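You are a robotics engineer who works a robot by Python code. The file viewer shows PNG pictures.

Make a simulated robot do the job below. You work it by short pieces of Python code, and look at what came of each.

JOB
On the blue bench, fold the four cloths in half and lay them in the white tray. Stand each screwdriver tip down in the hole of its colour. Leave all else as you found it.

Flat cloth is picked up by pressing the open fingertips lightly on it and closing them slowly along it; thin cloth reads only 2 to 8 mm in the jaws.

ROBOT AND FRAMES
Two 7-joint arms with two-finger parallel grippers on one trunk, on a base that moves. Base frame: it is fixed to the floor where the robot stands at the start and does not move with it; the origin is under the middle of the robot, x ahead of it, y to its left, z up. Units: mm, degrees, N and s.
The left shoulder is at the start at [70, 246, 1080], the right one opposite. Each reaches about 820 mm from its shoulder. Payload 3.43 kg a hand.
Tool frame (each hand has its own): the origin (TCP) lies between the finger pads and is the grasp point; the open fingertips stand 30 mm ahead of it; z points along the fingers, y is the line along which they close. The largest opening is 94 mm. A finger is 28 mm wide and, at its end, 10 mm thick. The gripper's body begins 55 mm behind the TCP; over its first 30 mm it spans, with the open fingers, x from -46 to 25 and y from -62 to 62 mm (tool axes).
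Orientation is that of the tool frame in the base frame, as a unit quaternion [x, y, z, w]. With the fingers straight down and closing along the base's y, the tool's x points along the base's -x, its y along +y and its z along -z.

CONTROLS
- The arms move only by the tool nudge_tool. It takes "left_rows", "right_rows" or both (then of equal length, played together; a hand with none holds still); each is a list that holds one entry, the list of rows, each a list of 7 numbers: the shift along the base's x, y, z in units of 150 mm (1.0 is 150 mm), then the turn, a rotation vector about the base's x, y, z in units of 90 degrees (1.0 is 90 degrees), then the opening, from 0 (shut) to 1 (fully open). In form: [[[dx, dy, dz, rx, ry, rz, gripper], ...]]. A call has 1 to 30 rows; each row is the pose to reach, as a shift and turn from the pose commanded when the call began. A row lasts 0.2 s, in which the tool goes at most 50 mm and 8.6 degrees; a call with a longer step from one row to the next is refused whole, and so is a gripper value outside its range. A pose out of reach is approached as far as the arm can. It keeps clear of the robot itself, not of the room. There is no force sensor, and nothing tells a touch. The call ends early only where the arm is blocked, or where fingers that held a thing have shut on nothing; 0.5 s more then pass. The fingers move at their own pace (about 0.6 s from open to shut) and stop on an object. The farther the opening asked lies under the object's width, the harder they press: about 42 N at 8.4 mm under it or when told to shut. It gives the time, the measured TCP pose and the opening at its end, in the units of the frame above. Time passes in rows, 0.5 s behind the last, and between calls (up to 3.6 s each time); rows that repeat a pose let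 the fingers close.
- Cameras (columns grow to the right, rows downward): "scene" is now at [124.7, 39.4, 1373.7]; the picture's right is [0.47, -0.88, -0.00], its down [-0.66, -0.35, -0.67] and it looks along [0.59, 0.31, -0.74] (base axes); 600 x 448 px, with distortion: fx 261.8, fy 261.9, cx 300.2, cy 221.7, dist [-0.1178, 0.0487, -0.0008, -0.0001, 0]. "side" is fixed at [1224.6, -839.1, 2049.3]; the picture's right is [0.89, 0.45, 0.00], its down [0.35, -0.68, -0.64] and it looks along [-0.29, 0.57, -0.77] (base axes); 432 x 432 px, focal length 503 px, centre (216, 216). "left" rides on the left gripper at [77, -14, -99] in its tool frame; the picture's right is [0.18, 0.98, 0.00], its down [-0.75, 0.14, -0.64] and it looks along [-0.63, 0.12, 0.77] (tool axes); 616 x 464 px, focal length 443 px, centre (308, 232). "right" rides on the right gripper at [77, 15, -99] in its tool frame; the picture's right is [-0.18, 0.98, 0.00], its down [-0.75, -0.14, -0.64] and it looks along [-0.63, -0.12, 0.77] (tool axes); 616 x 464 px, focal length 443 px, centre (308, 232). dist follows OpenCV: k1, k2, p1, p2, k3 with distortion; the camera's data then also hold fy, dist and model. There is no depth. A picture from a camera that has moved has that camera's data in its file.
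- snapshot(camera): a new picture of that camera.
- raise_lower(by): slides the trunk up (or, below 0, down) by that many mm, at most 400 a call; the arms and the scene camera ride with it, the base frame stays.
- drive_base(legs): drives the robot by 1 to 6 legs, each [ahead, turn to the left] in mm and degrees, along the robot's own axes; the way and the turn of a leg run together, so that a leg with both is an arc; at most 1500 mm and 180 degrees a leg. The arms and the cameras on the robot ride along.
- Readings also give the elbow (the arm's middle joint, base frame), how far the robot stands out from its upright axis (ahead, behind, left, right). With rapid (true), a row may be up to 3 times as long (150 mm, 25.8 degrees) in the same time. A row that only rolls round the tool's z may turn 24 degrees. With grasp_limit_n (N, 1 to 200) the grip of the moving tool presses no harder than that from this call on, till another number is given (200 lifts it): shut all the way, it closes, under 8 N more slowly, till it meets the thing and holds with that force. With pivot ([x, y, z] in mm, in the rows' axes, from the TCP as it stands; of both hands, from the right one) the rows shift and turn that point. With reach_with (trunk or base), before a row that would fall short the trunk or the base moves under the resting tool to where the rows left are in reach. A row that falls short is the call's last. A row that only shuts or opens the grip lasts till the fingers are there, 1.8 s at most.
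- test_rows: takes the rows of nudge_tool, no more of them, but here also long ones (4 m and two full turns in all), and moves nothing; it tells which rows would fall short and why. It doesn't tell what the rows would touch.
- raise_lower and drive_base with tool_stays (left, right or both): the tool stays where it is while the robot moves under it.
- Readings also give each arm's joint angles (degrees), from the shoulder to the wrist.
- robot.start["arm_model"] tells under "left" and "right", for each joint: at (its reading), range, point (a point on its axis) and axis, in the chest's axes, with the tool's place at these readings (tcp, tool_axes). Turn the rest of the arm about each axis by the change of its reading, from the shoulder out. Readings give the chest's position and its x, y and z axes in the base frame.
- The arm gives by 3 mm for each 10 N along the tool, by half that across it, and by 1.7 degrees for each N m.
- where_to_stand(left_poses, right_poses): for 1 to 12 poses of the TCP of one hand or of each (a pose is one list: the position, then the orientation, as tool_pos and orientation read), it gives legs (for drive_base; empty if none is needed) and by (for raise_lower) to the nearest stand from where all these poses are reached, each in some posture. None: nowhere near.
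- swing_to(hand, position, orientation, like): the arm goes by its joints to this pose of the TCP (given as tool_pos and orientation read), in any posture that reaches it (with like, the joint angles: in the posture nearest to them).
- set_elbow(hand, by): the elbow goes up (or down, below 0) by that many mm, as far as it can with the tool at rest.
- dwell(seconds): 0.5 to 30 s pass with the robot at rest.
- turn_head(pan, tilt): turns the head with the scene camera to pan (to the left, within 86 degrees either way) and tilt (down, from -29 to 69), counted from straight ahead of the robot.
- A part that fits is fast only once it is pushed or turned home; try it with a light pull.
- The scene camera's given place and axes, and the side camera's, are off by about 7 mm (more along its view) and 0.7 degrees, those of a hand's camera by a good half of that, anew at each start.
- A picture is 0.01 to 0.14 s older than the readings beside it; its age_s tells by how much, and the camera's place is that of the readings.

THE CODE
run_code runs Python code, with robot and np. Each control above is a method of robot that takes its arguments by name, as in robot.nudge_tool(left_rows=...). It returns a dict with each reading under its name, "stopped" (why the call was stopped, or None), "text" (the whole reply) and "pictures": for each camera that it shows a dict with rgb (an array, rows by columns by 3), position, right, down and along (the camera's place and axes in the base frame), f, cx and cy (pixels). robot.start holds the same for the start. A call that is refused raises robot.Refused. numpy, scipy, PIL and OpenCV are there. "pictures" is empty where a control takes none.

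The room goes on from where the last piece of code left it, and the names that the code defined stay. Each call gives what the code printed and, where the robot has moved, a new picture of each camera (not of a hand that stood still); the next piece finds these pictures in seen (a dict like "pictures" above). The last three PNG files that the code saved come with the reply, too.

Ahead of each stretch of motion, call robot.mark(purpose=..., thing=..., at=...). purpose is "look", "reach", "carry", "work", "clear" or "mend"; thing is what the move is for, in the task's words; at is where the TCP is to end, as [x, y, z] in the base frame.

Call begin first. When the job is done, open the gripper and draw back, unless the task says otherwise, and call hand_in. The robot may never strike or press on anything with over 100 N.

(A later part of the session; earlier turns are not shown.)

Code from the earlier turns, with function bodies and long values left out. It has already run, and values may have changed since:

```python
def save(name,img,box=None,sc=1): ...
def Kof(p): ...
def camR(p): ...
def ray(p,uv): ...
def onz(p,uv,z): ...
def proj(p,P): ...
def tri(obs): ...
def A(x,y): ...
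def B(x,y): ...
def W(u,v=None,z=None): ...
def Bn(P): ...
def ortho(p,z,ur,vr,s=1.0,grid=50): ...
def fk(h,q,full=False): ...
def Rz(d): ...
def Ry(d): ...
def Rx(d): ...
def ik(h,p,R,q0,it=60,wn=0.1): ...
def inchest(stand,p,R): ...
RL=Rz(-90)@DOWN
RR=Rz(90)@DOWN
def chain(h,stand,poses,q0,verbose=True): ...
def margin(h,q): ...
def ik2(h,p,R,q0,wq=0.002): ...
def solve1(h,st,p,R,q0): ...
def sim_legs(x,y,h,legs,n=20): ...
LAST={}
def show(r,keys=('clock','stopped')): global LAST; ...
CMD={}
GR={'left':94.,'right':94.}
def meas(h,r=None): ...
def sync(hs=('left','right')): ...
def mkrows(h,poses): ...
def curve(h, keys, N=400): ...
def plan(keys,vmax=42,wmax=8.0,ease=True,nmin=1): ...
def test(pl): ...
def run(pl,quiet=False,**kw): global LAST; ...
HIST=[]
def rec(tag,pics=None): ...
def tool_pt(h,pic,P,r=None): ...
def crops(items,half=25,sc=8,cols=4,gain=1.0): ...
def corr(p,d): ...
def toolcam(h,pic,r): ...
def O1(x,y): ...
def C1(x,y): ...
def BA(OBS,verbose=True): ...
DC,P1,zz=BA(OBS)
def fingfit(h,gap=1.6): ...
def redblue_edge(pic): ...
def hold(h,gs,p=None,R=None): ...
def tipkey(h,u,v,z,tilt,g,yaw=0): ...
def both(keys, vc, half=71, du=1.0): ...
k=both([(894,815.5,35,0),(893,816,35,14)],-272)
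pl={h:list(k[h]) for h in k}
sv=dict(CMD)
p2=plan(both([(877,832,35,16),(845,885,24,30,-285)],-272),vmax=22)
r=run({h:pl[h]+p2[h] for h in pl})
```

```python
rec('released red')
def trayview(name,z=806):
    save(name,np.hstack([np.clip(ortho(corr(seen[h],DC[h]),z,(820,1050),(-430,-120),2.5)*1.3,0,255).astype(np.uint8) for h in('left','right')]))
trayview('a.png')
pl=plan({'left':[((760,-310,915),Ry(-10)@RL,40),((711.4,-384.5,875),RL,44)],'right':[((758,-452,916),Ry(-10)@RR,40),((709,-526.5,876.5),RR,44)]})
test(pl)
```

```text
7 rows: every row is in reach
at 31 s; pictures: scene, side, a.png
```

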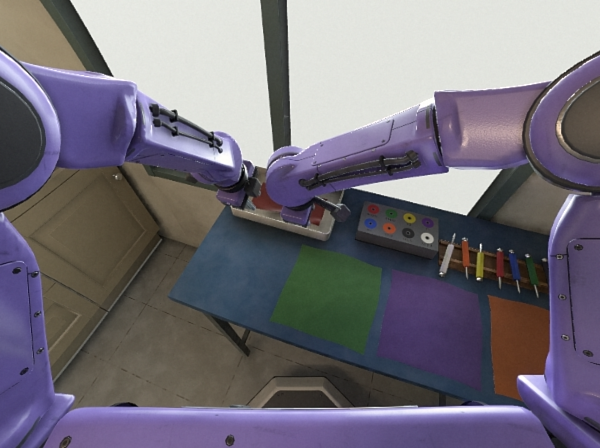

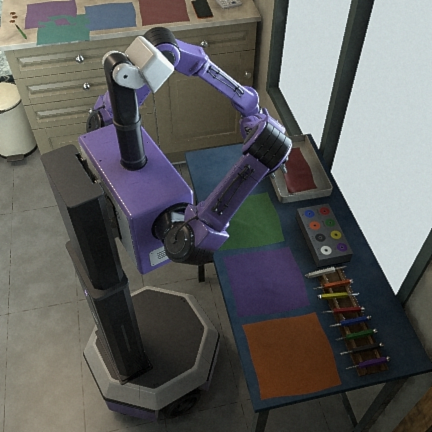

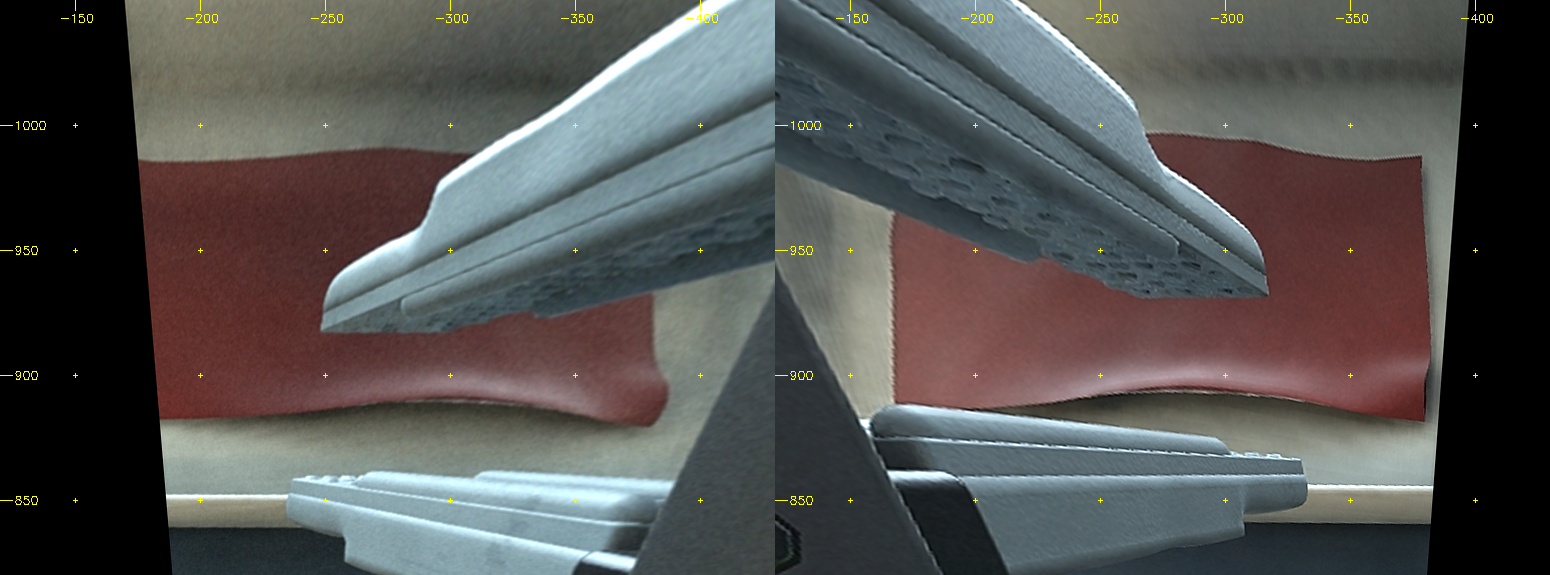

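```python
robot.mark(purpose='reach',thing='green cloth',at=W(710,-455,830).tolist())
r=run(pl)
def snap(*cams):
    return {c:robot.snapshot(camera=c)['pictures'][c] for c in cams}
def clothview(name,vc,pics,z=802):
    save(name,np.hstack([np.clip(ortho(corr(pics[h],DC[h]),z,(570,850),(vc-150,vc+150),2.6)*1.2,0,255).astype(np.uint8) for h in('left','right')]))
pc=snap('left','right');rec('hover green',pc);clothview('a.png',-455,pc)
```

```text
t 33.3 stopped None | base [587.5, -165.2, 59.0] chest [589.5, -162.4, 1080.3]
   left uvz [ 710.8 -385.   875. ] zax [-0.002, -0.001, -1.0] xax [-0.003, 1.0, -0.001] w 43.5 q [149.1, -11.5, 37.6, 111.3, -4.7, -45.0, -45.9]
   right uvz [ 708.2 -525.8  876.8] zax [0.003, 0.003, -1.0] xax [0.003, -1.0, -0.003] w 44.9 q [143.9, 31.6, 37.3, 136.5, -49.9, -58.0, 18.2]
   dev left [-0.6 -0.5  0. ] [-0.   0.1  0.2]
   dev right [-0.8  0.7  0.3] [ 0.2 -0.2  0.2]
at 33 s; pictures: scene, right, left, side, a.png
```

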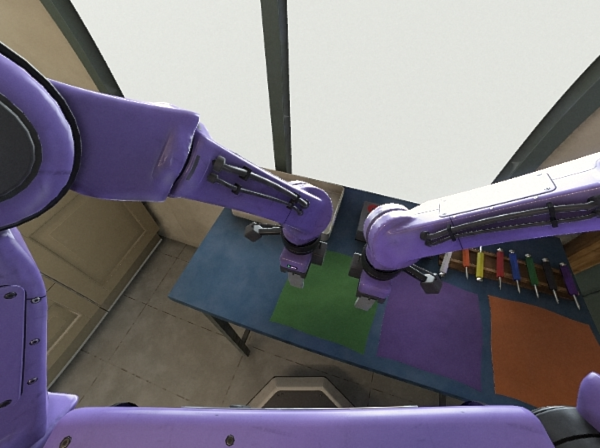

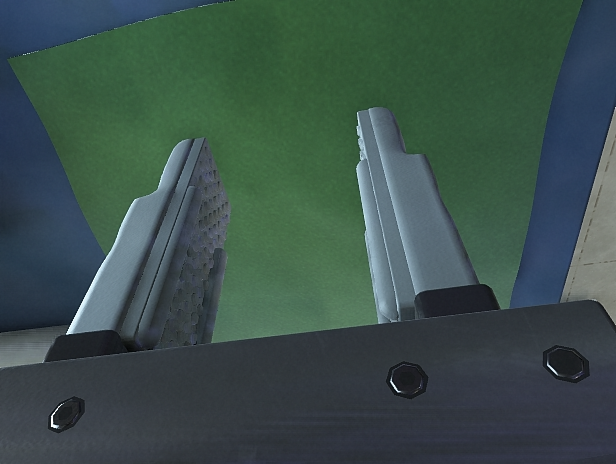

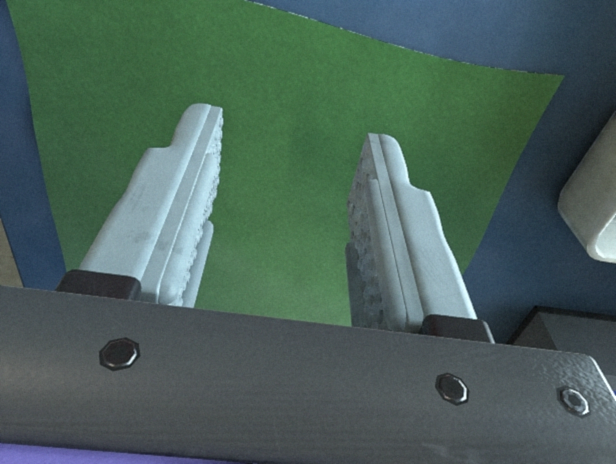

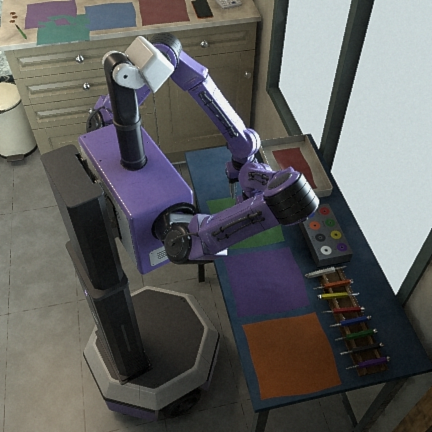

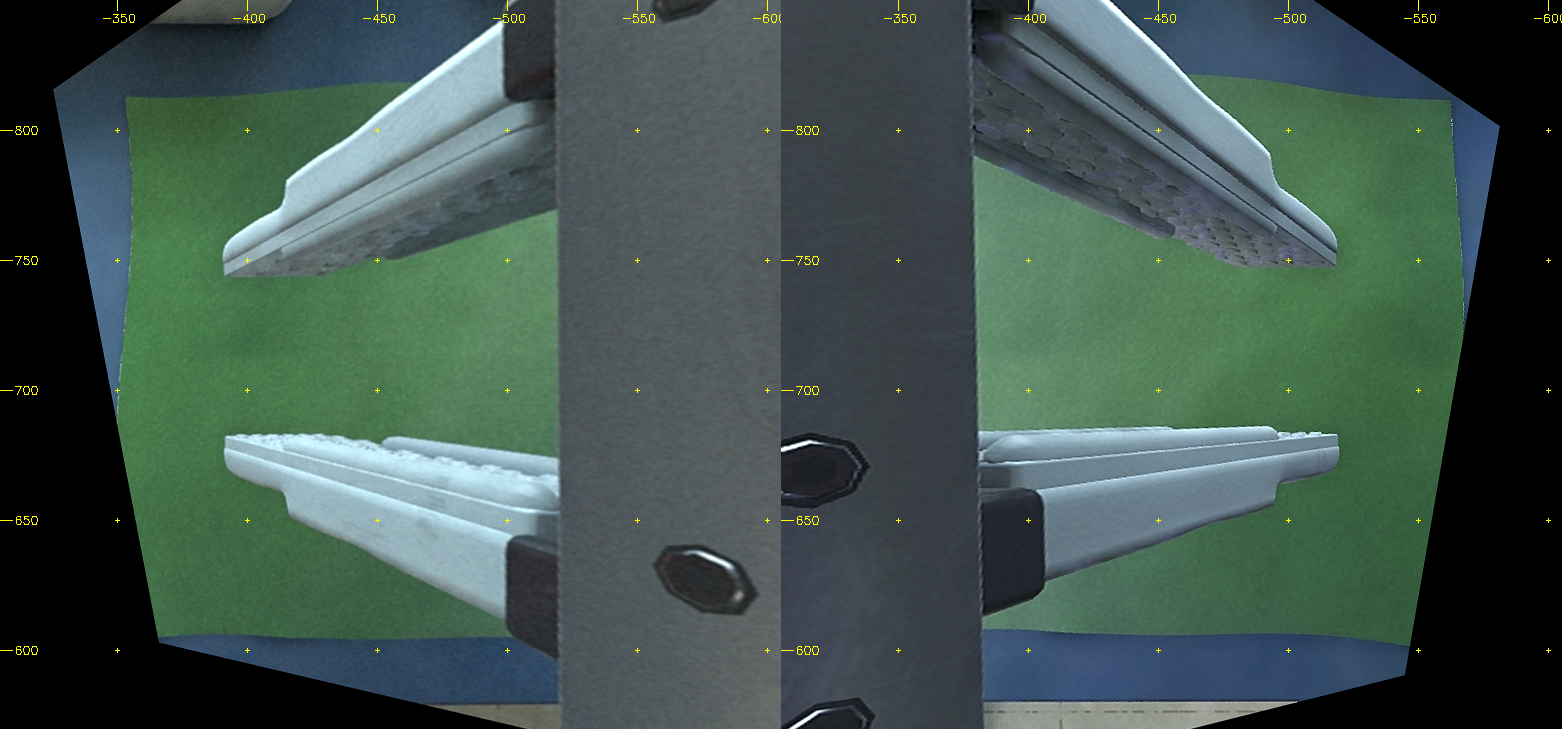

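```python
def pinch(name,ul,ur,vc,half=71,zl=828.8,zr=830.0):
    PL=np.array([ul,vc+half,zl]);PR=np.array([ur,vc-half,zr])
    pl=plan({'left':[(PL+[0,0,8],RL,44)],'right':[(PR+[0,0,8],RR,44)]},vmax=25,ease=False)
    for dz in(3,0):
        pl['left'].append((PL+[0,0,dz],RL,44));pl['right'].append((PR+[0,0,dz],RR,44))
    r=run(pl)
    if r['stopped']: return r
    dv={h:meas(h)[0][2]-CMD[h][0][2] for h in CMD}
    if min(dv.values())<0.6 or max(dv.values())>5:
        print('touch not as expected',dv);return r
    PL[2]=meas('left')[0][2]-1.9;PR[2]=meas('right')[0][2]-1.9
    robot.mark(purpose='work',thing=name+' cloth: pinch its middle line to fold it in half',at=W((PL+PR)/2).tolist())
    gs=[39,34,29,24,19,14,7,0]
    return run({'left':hold('left',gs,PL),'right':hold('right',gs,PR)})
r=pinch('green',710,708.7,-458.5)
pc=snap('left','right');rec('pinch green',pc);clothview('a.png',-458,pc)
```

```text
t 34.8 stopped None | base [587.5, -165.2, 58.9] chest [589.1, -162.8, 1080.3]
   left uvz [ 709.9 -388.   830.6] zax [0.0, 0.0, -1.0] xax [-0.003, 1.0, 0.0] w 43.5 q [142.6, -14.4, 36.1, 110.2, -11.2, -38.6, -43.6]
   right uvz [ 708.1 -528.9  831.8] zax [0.004, 0.002, -1.0] xax [0.003, -1.0, -0.002] w 42.1 q [137.3, 28.0, 34.1, 135.6, -60.9, -51.0, 21.9]
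   dev left [-0.1 -0.5  1.8] [0.  0.  0.2]
   dev right [-0.6  0.6  1.8] [ 0.1 -0.2  0.2]
t 38.2 stopped None | base [587.6, -165.1, 58.9] chest [588.8, -163.4, 1080.3]
   left uvz [ 709.2 -388.2  830.7] zax [0.005, 0.003, -1.0] xax [-0.003, 1.0, 0.003] w 1.8 q [142.7, -14.6, 36.1, 110.4, -11.4, -38.2, -43.5]
   right uvz [ 707.7 -528.5  831.8] zax [0.004, -0.0, -1.0] xax [0.003, -1.0, 0.0] w 1.9 q [137.3, 27.8, 34.1, 135.5, -60.8, -50.9, 22.0]
   dev left [-0.8 -0.7  2. ] [ 0.1 -0.3  0.2]
   dev right [-1.   1.   1.9] [-0.  -0.3  0.2]
at 38 s; pictures: scene, right, left, side, a.png
```

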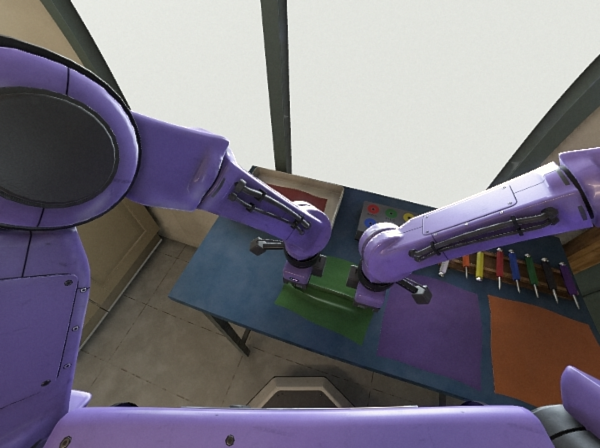

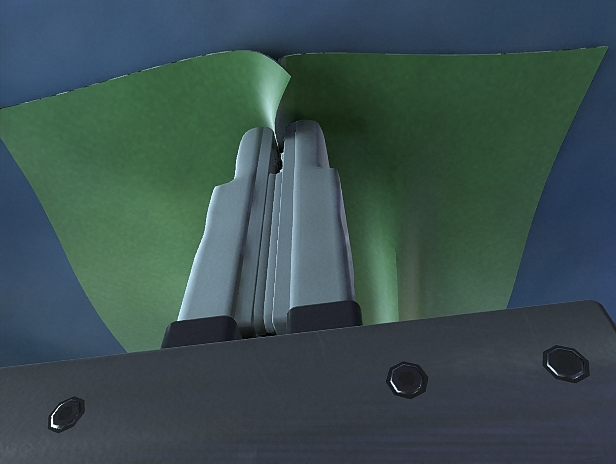

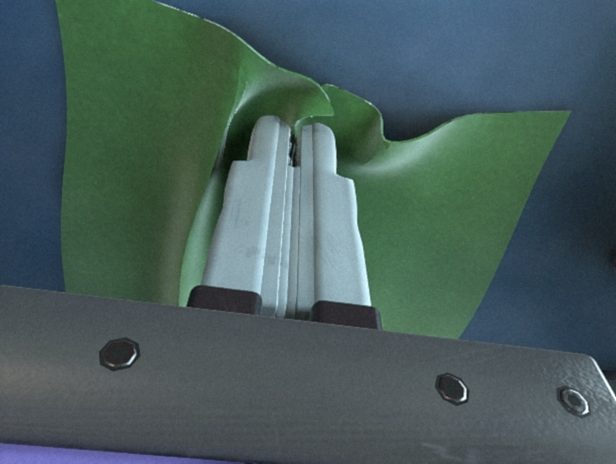

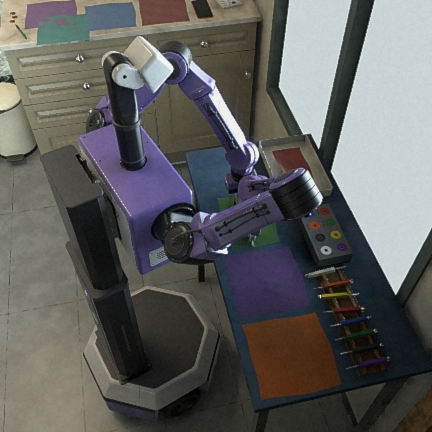

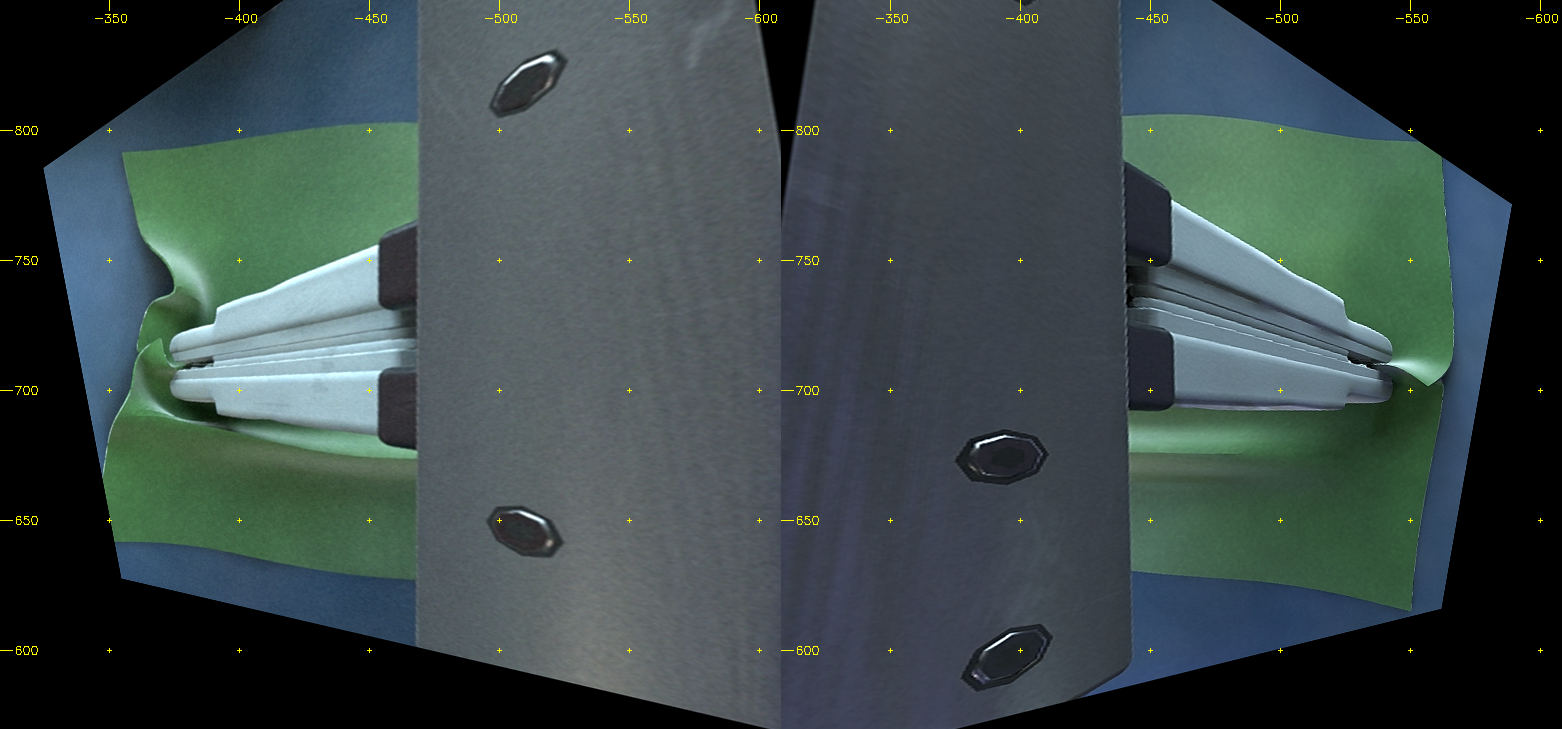

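```python
robot.mark(purpose='work',thing='green cloth: lift it by its middle line so that it folds in half',at=W(740,-430,972).tolist())
def liftplan(du=28,dv=25):
    return plan({h:[(CMD[h][0]+[0,0,86],CMD[h][1],0),(CMD[h][0]+[du,dv,143],CMD[h][1],0)] for h in CMD},vmax=22)
r=run(liftplan())
pc=snap('scene');save('a.png',pc['scene']['rgb'],(220,170,420,320),7)
```

```text
t 40.6 stopped None | base [587.5, -165.2, 58.9] chest [589.6, -162.6, 1080.4]
   left uvz [ 737.9 -362.8  972.1] zax [0.002, 0.001, -1.0] xax [-0.003, 1.0, 0.001] w 1.8 q [153.8, -1.3, 40.0, 104.9, -1.6, -64.6, -42.5]
   right uvz [ 736.7 -503.8  973.5] zax [-0.001, 0.002, -1.0] xax [0.003, -1.0, -0.002] w 1.9 q [151.3, 33.5, 44.6, 126.4, -27.9, -75.6, 12.1]
   dev left [-0.1 -0.3  0.4] [ 0.  -0.1  0.2]
   dev right [0.  0.7 0.6] [0.1 0.  0.2]
at 41 s; pictures: scene, right, left, side, a.png
```

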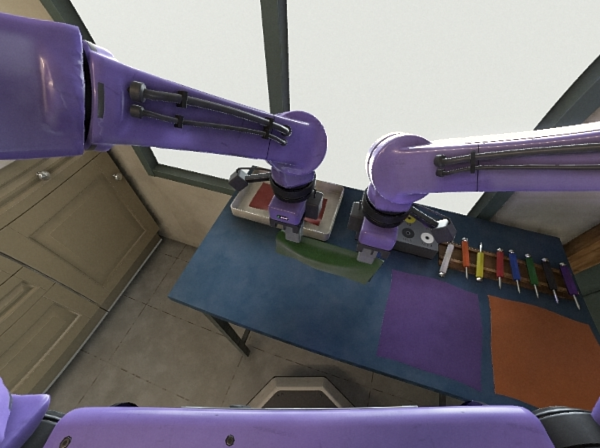

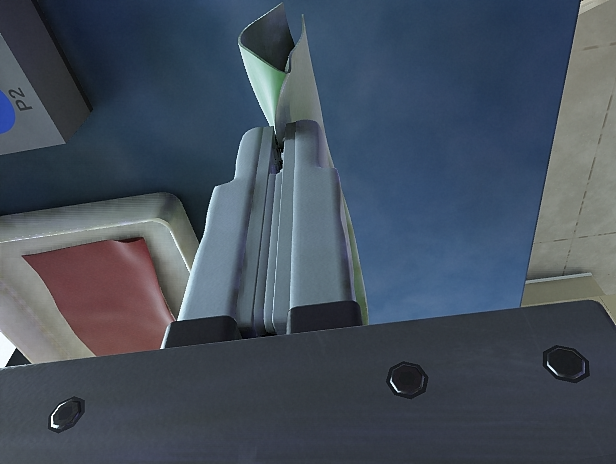

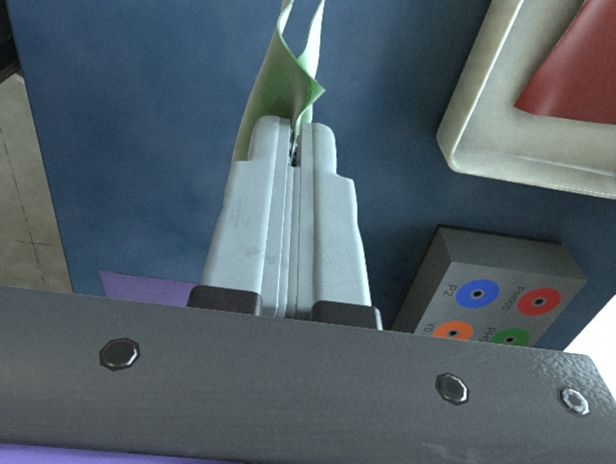

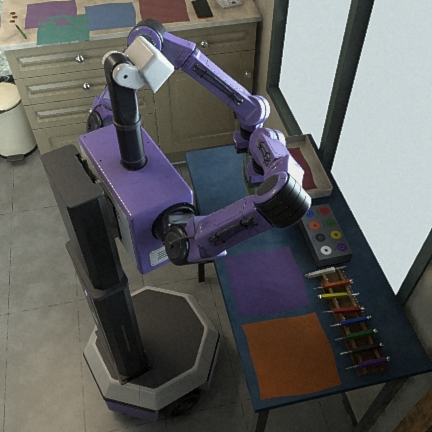

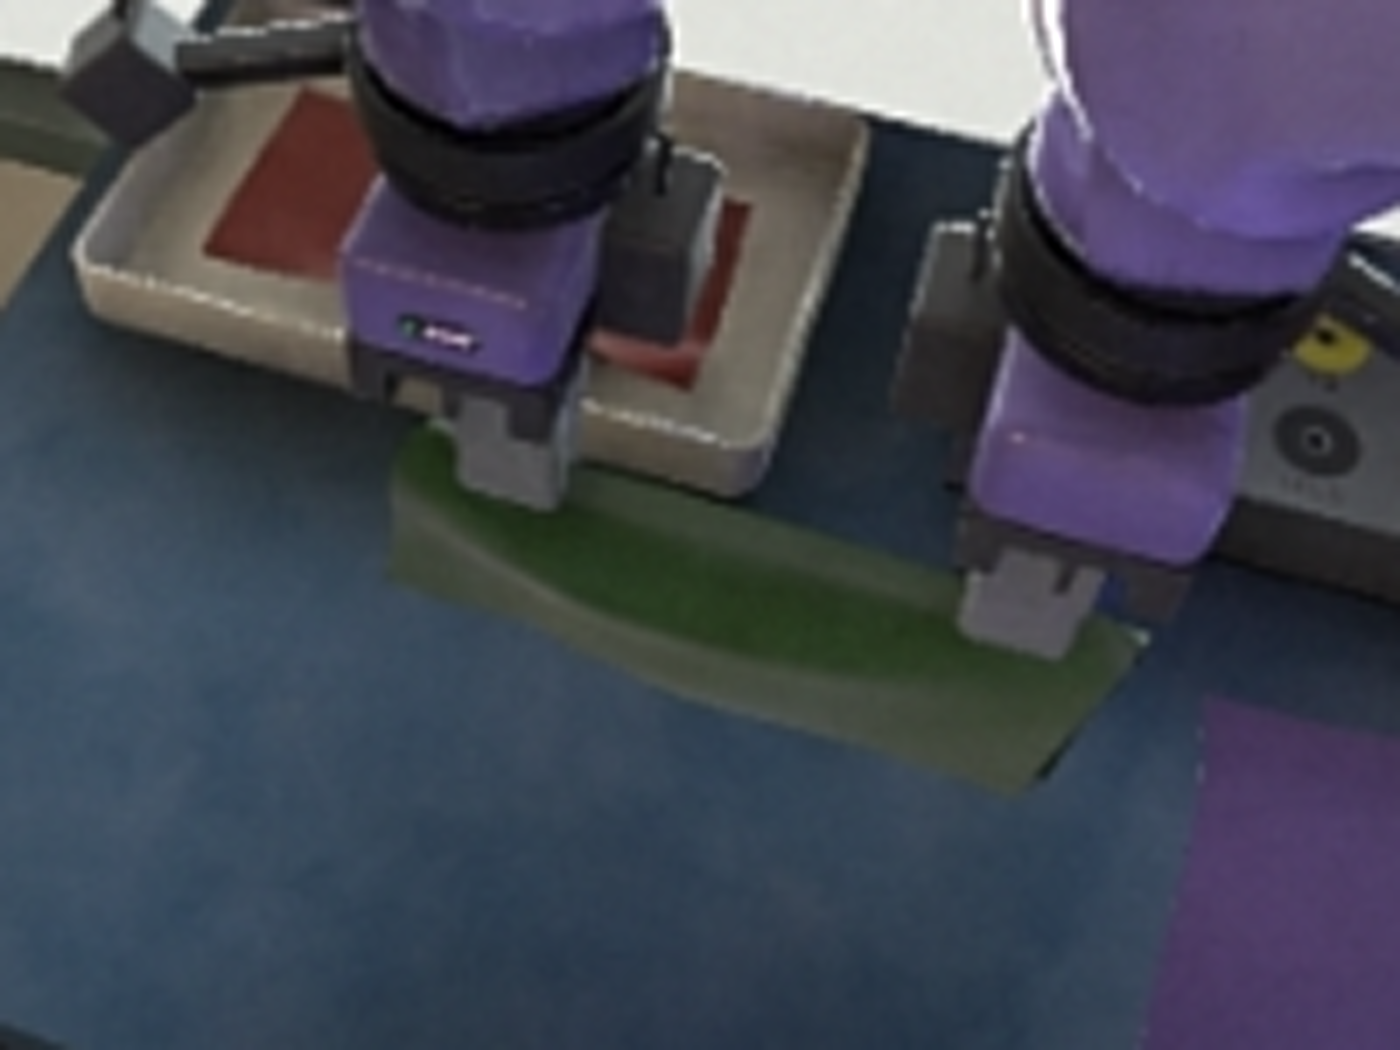

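```python
rec('lift green')
def onu(p,uv,u):
    v=Bn(np.atleast_2d(ray(p,uv)));o=Bn(p['position']);return o+v*((u-o[0])/v[:,:1])
s=corr(seen['scene'],DC['scene'])
uv=[(220+(x+.5)/7-.5,170+(y+.5)/7-.5) for x,y in[(390,575),(700,705),(1015,795),(1045,780),(432,424),(1145,637),(750,510),(510,505),(1015,652)]]
print(onu(s,uv,737));print(onu(s,uv[:4],728))
s=corr(HIST[3]['pics']['scene'],DC['scene']);print(HIST[3]['tag'])
uv=[(150+(x+.5)/7-.5,160+(y+.5)/7-.5) for x,y in[(360,528),(620,597),(905,703),(285,335),(885,495),(500,385)]]
print(onu(s,uv,734))
save('a.png',np.hstack([seen['left']['rgb'][0:200,200:380],seen['right']['rgb'][0:200,200:380]]),None,4)
```

```text
[[ 737.  -315.6  863.7]
 [ 737.  -421.1  838.8]
 [ 737.  -524.   840.4]
 [ 737.  -530.3  855.6]
 [ 737.  -336.   956. ]
 [ 737.  -537.4  948.6]
 [ 737.  -427.9  957.1]
 [ 737.  -358.3  925.7]
 [ 737.  -507.2  923.5]]
[[ 728.  -320.6  880.5]
 [ 728.  -422.6  856.5]
 [ 728.  -522.2  858. ]
 [ 728.  -528.3  872.6]]
lift red
[[ 734.  -112.5  838.9]
 [ 734.  -219.8  847.9]
 [ 734.  -323.2  834.9]
 [ 734.  -123.6  948.9]
 [ 734.  -325.8  954.6]
 [ 734.  -202.5  955.1]]
at 41 s; pictures: a.png
```

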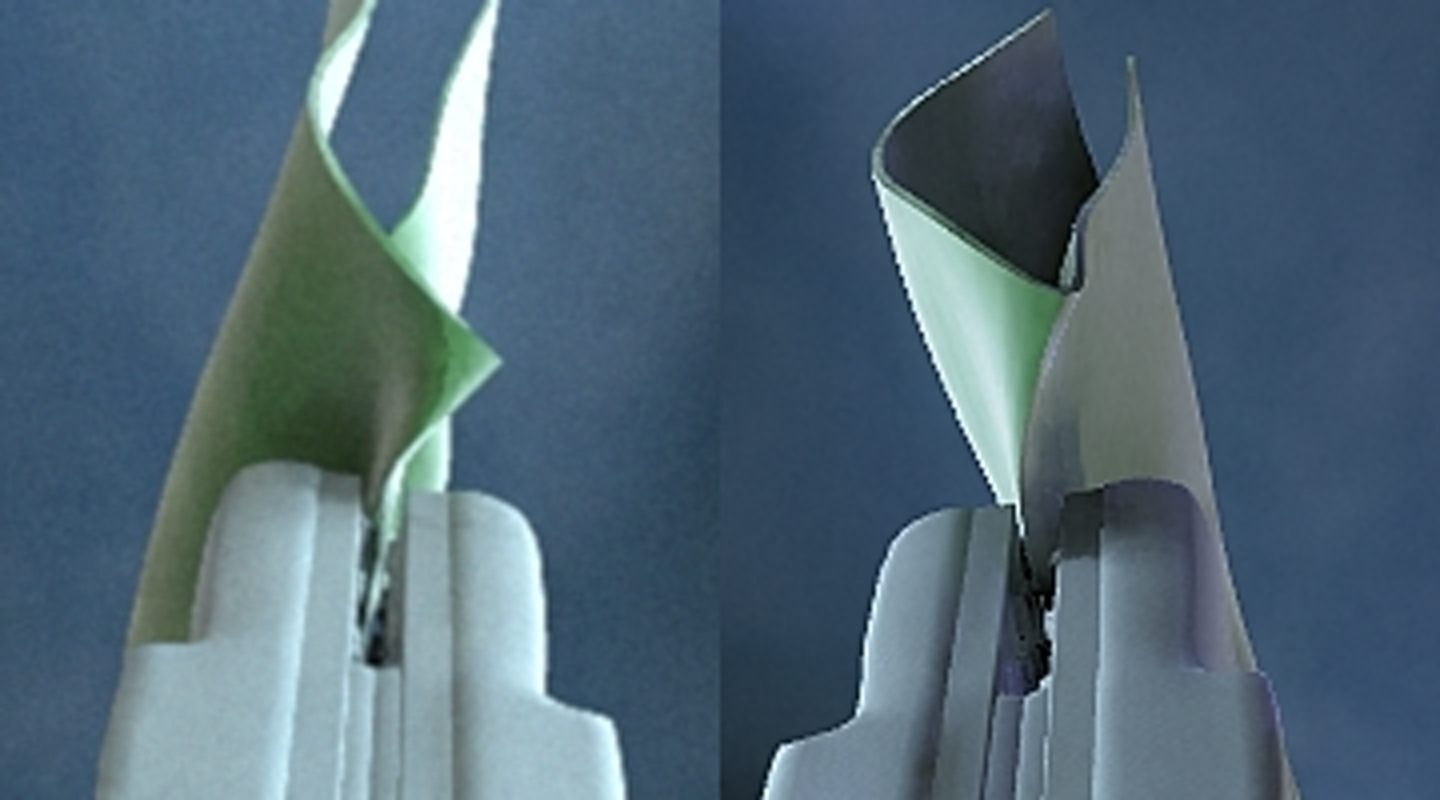

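```python
def chainplans(parts):
    sv=dict(CMD);sg=dict(GR);out=None
    for keys,kw in parts:
        p=plan(keys,**kw) if kw is not None else keys
        out=p if out is None else {h:out[h]+p[h] for h in p}
        for h in p: CMD[h]=p[h][-1][:2];GR[h]=p[h][-1][2]
    CMD.update(sv);GR.update(sg);return out
def layplan(first,dz,vc=-273,du=0):
    return chainplans([(both(first+[(1003+du,903+dz,28,0)],vc),dict(vmax=32)),
      (both([(985+du,886+dz,29,0),(960+du,866+dz,31,0),(928+du,840+dz,33,0),(891+du,817+dz,35,0)],vc),dict(vmax=14))])
pl=layplan([(860,951,12,0,-340),(960,939,24,0,-280)],3)
t=test(pl)
if 'every row' in t['text']:
    robot.mark(purpose='carry',thing='folded green cloth into the white tray',at=W(875,-273,845).tolist())
    r=run(pl)
    pc=snap('left','right');rec('laid green',pc)
    def trayview(name,pics,z=807):
        save(name,np.hstack([np.clip(ortho(corr(pics[h],DC[h]),z,(820,1050),(-430,-120),2.5)*1.3,0,255).astype(np.uint8) for h in('left','right')]))
    trayview('a.png',pc)
```

```text
24 rows: every row is in reach
t 47.1 stopped None | base [587.6, -165.1, 58.9] chest [589.3, -162.4, 1079.7]
   left uvz [ 874.7 -202.2  844.9] zax [0.57, -0.001, -0.822] xax [0.006, 1.0, 0.003] w 1.8 q [134.8, -5.2, 11.3, 101.0, -34.2, 0.9, -64.8]
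   right uvz [ 872.6 -342.9  846.2] zax [0.57, -0.004, -0.822] xax [0.001, -1.0, 0.006] w 1.9 q [128.9, -11.7, 35.2, 94.0, -69.7, -51.8, 37.5]
   dev left [-0.1 -0.2  0.3] [ 0.2  0.3 -0.3]
   dev right [-0.2  1.1  0.1] [-0.3  0.2  0.1]
at 47 s; pictures: scene, right, left, side, a.png
```

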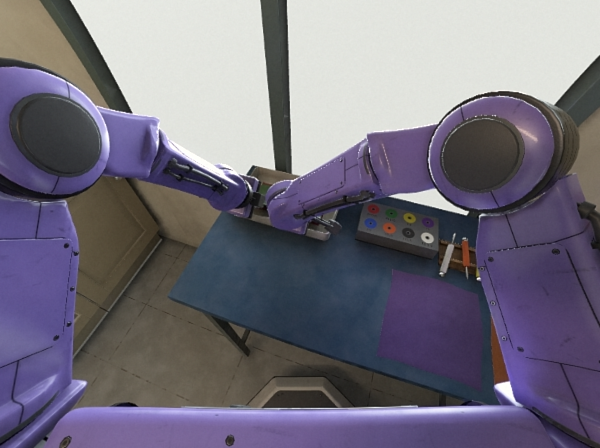

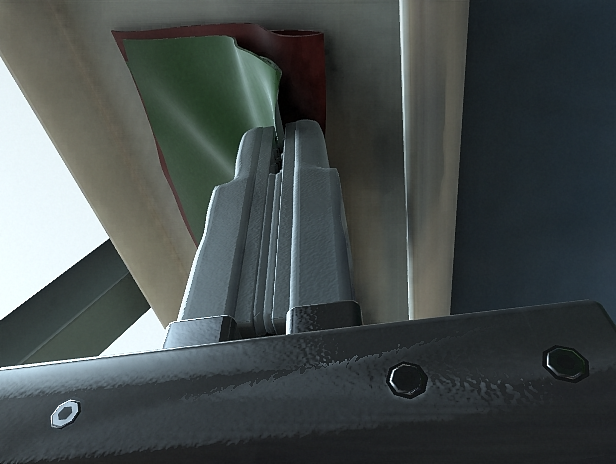

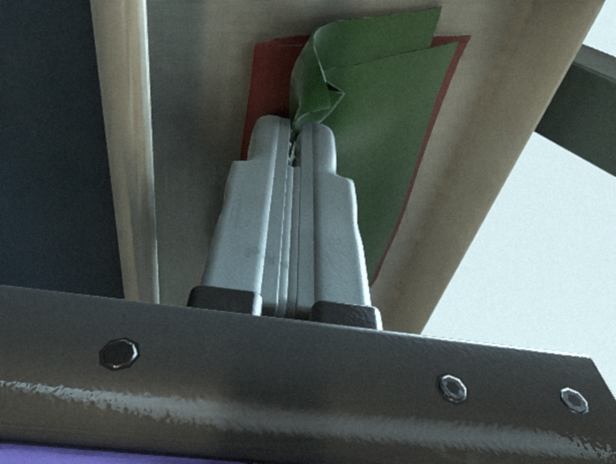

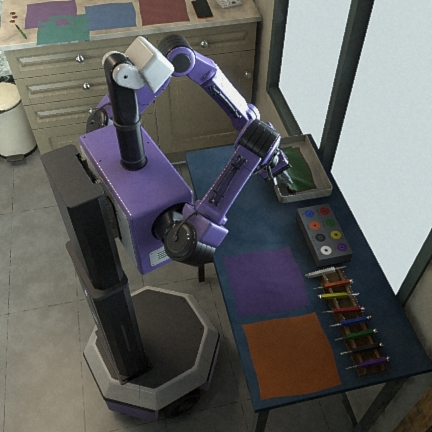

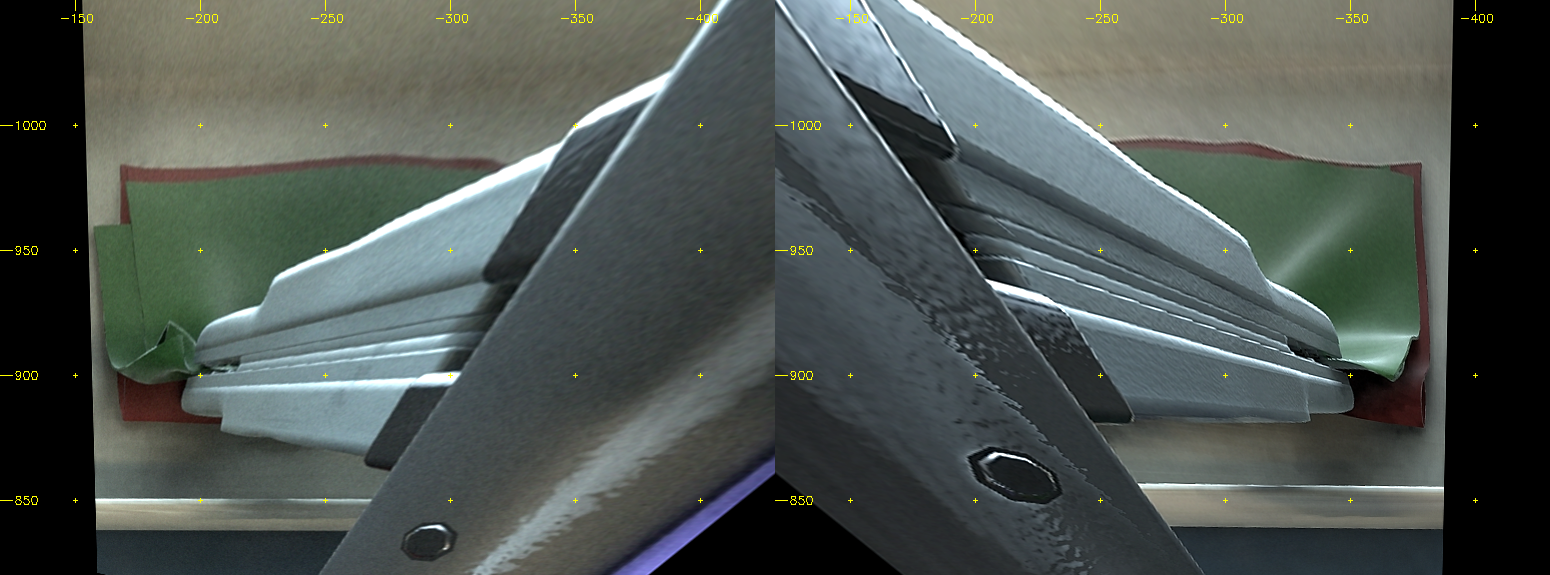

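```python
im=np.clip(seen['left']['rgb'].astype(float)*1.8,0,255).astype(np.uint8)
save('a.png',im,(230,0,490,190),6)
im=np.clip(seen['right']['rgb'].astype(float)*1.8,0,255).astype(np.uint8)
save('b.png',im,(90,0,350,190),6)
```

```text
at 47 s; pictures: a.png, b.png
```

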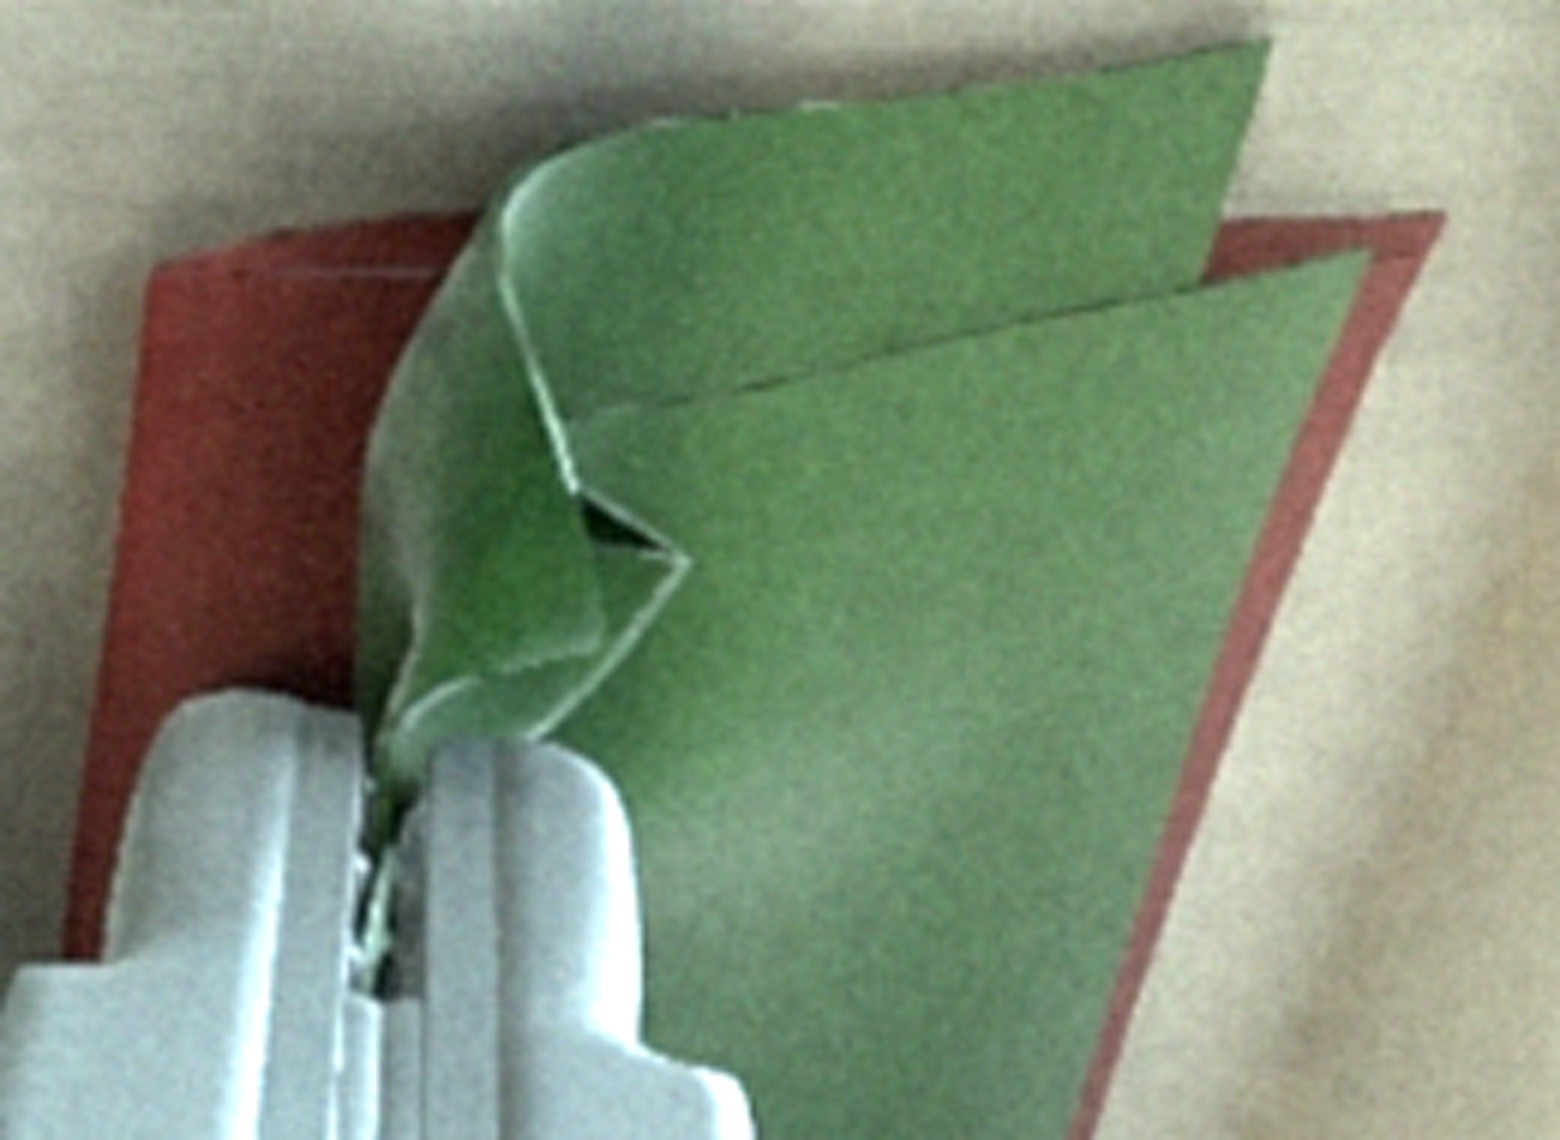

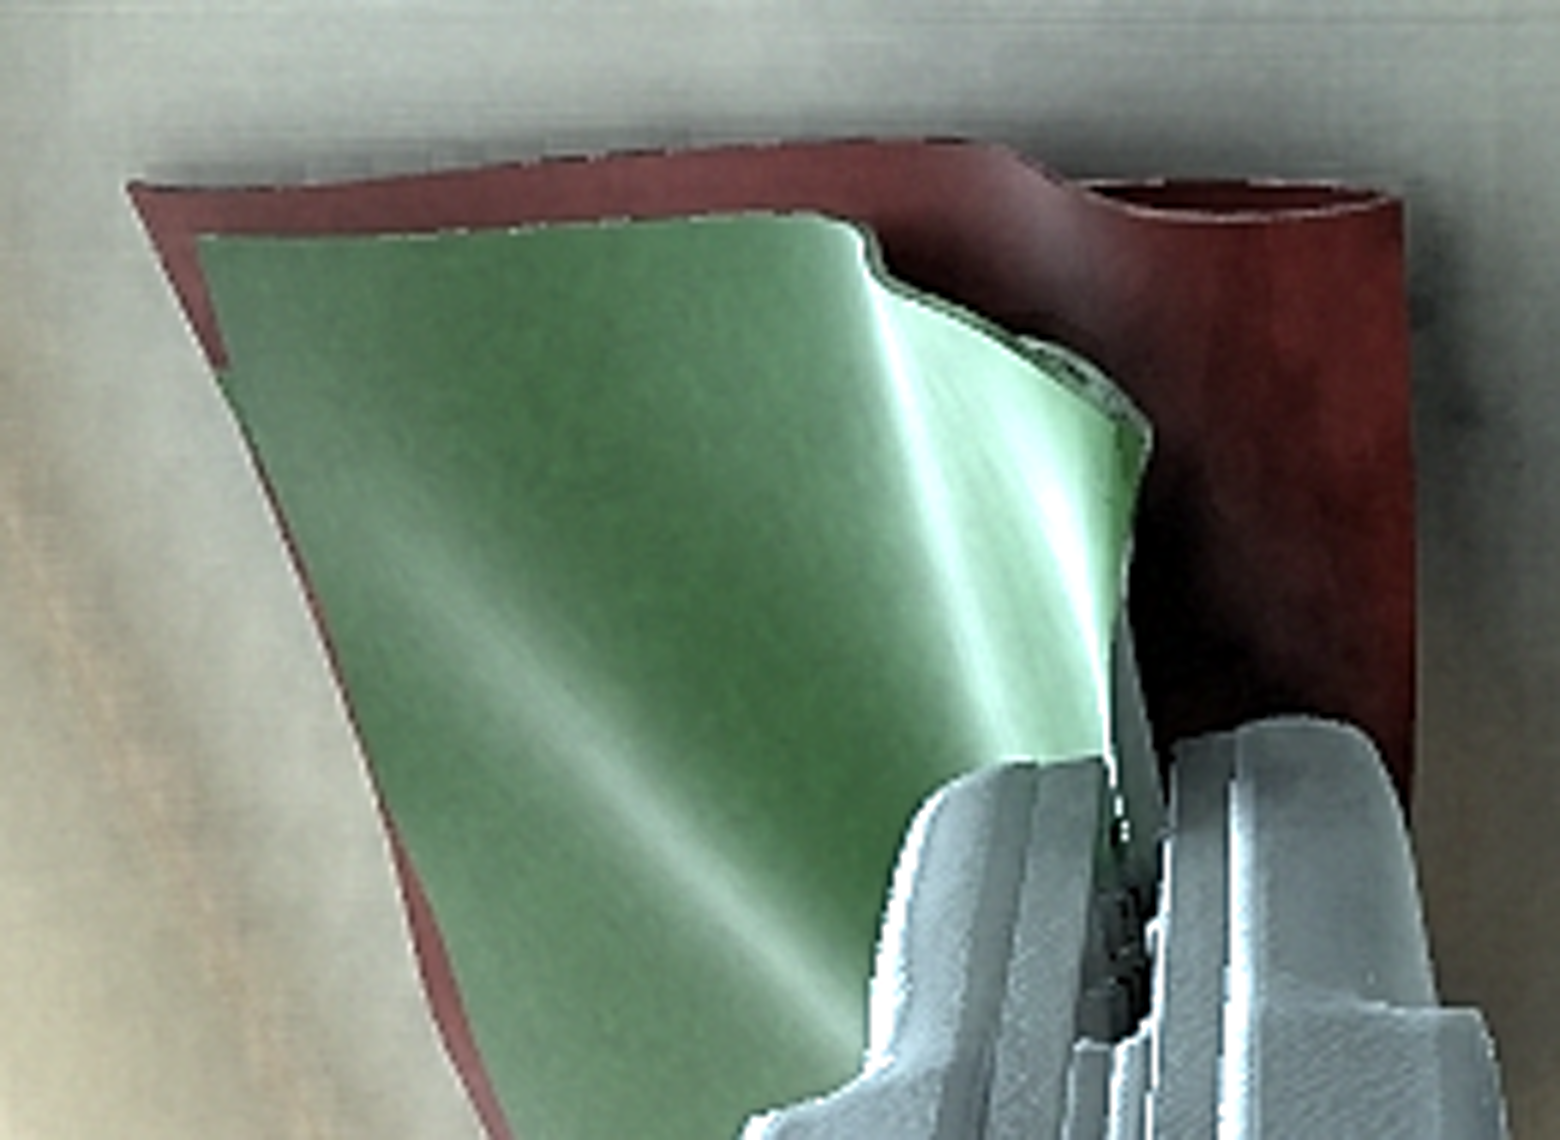

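```python
def release(dz,vc=-273,du=0,endv=-280):
    return chainplans([(both([(887+du,815.5+dz,35,0),(885+du,816+dz,35,14)],vc),None),
        (both([(872+du,832+dz,35,16),(843,888,24,30,endv)],vc),dict(vmax=22))])
robot.mark(purpose='clear',thing='green cloth',at=W(830,-280,915).tolist())
r=run(release(4))
pc=snap('left','right');rec('released green',pc);trayview('a.png',pc,809)
```

```text
t 49.1 stopped None | base [587.5, -165.2, 58.9] chest [589.4, -162.0, 1080.1]
   left uvz [ 831.7 -208.8  915.5] zax [0.408, -0.002, -0.913] xax [0.004, 1.0, 0.0] w 28.8 q [146.2, 6.2, 19.8, 106.1, -27.8, -25.6, -62.6]
   right uvz [ 829.7 -349.9  917.2] zax [0.404, -0.001, -0.915] xax [0.004, -1.0, 0.003] w 28.9 q [135.9, -0.5, 45.6, 99.2, -51.3, -62.0, 25.0]
   dev left [-0.1  0.2  0.1] [-0.  -0.1 -0.2]
   dev right [-0.1  1.1  0.3] [-0.2  0.1  0.2]
at 49 s; pictures: scene, right, left, side, a.png
```

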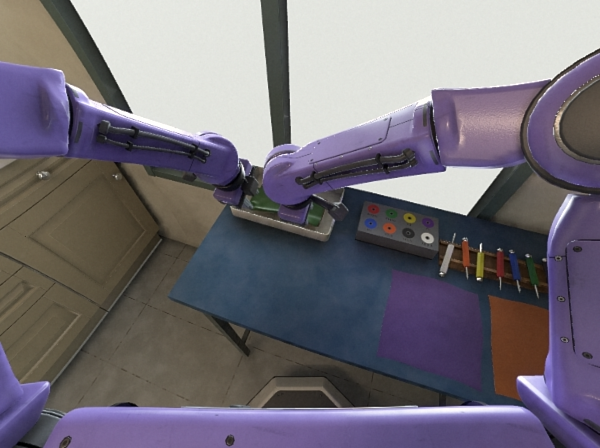

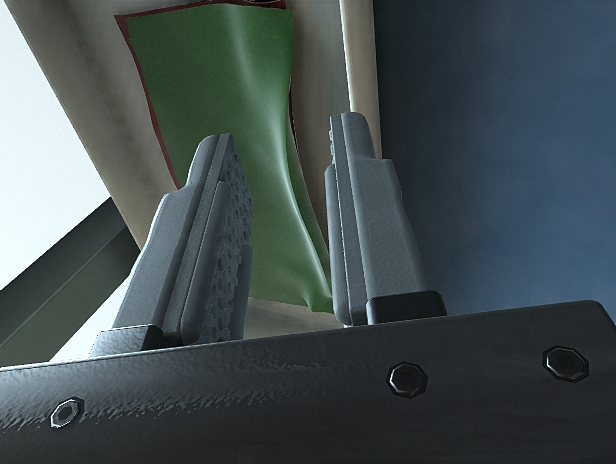

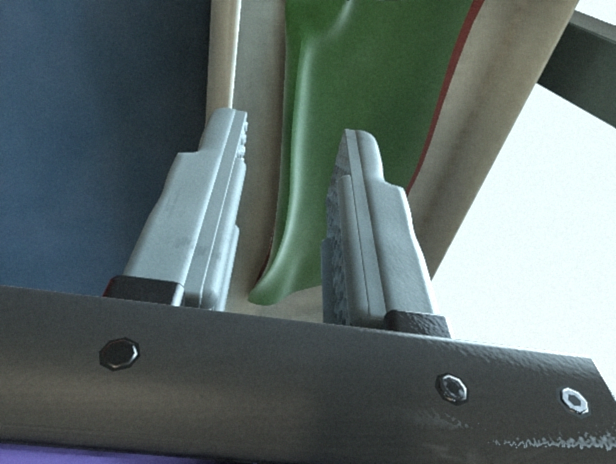

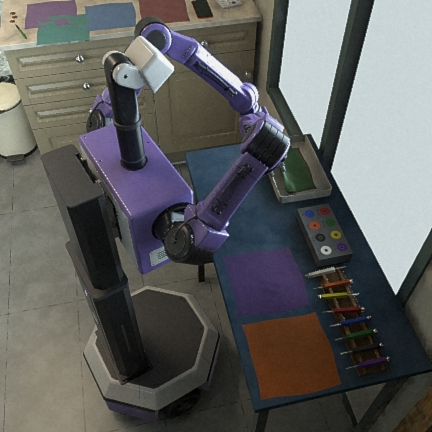

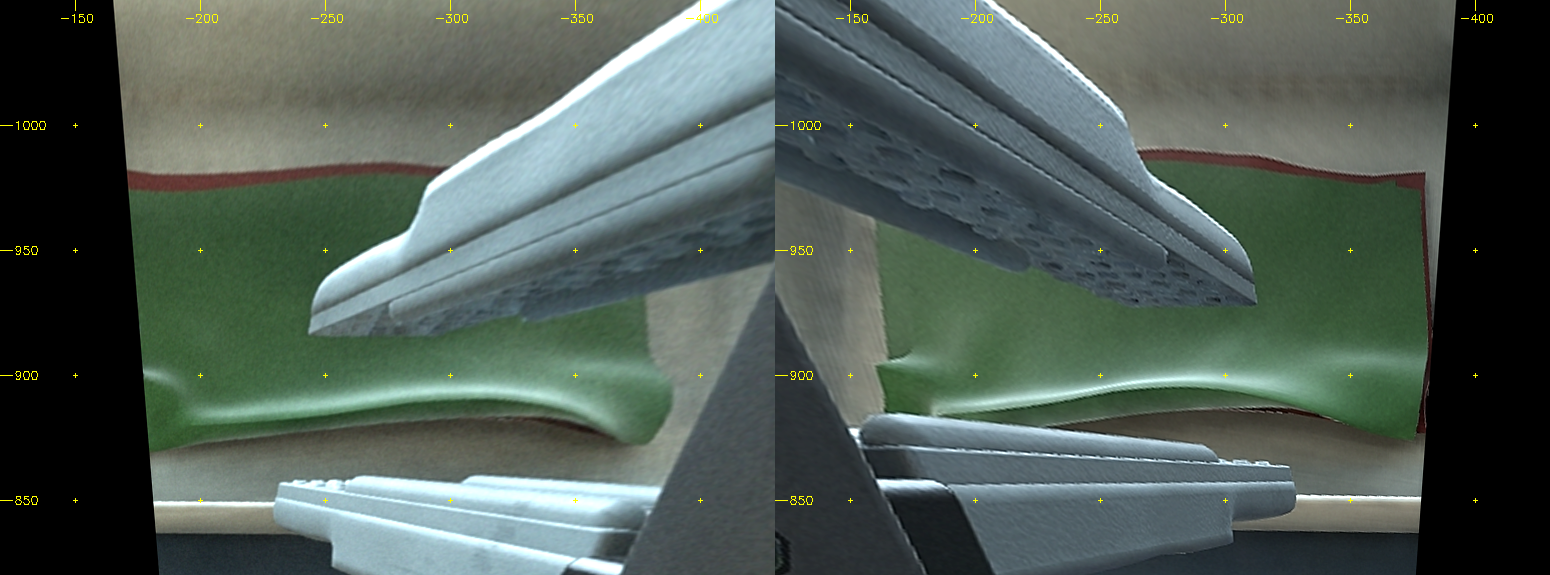

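```python
def turn(a,ahead=0):
    b0=np.array(LAST['robot x, y, heading']);m0={h:meas(h) for h in CMD}
    r=robot.drive_base(legs=[[ahead,a]]);show(r)
    if r['stopped'] or 'short' in r['text']: print(r['text'])
    b1=np.array(r['robot x, y, heading']);Rd=Rz(b1[2]-b0[2]);o0=Bn([*b0[:2],0]);o1=Bn([*b1[:2],0])
    for h in CMD:
        CMD[h]=(Rd@(CMD[h][0]-o0)+o1,Rd@CMD[h][1]);print('   dev',h,meas(h)[0]-CMD[h][0])
    return r
robot.mark(purpose='reach',thing='purple cloth',at=W(711,-689,830).tolist())
r=turn(-29)
pl=plan({'left':[((711.5,-618,875),RL,44)],'right':[((710,-760,876.5),RR,44)]})
t=test(pl)
pc=snap('scene');rec('turned',pc)
save('a.png',ortho(corr(pc['scene'],DC['scene']),802,(540,1130),(-1100,-40),1.4))
```

```text
t 51.2 stopped None | base [584.2, -160.8, 30.1] chest [589.8, -162.5, 1080.1]
   left uvz [ 914.2 -482.3  915.5] zax [0.356, -0.198, -0.913] xax [0.487, 0.873, 0.001] w 28.8 q [146.2, 6.2, 19.8, 106.1, -27.8, -25.6, -62.6]
   right uvz [ 844.3 -604.6  917.5] zax [0.353, -0.197, -0.915] xax [-0.482, -0.876, 0.003] w 28.9 q [135.9, -0.7, 45.5, 99.1, -51.3, -61.9, 25.0]
   dev left [-0.3 -5.7  0.1]
   dev right [-0.  -4.5  0.6]
8 rows: every row is in reach
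at 51 s; pictures: scene, right, left, side, a.png
```

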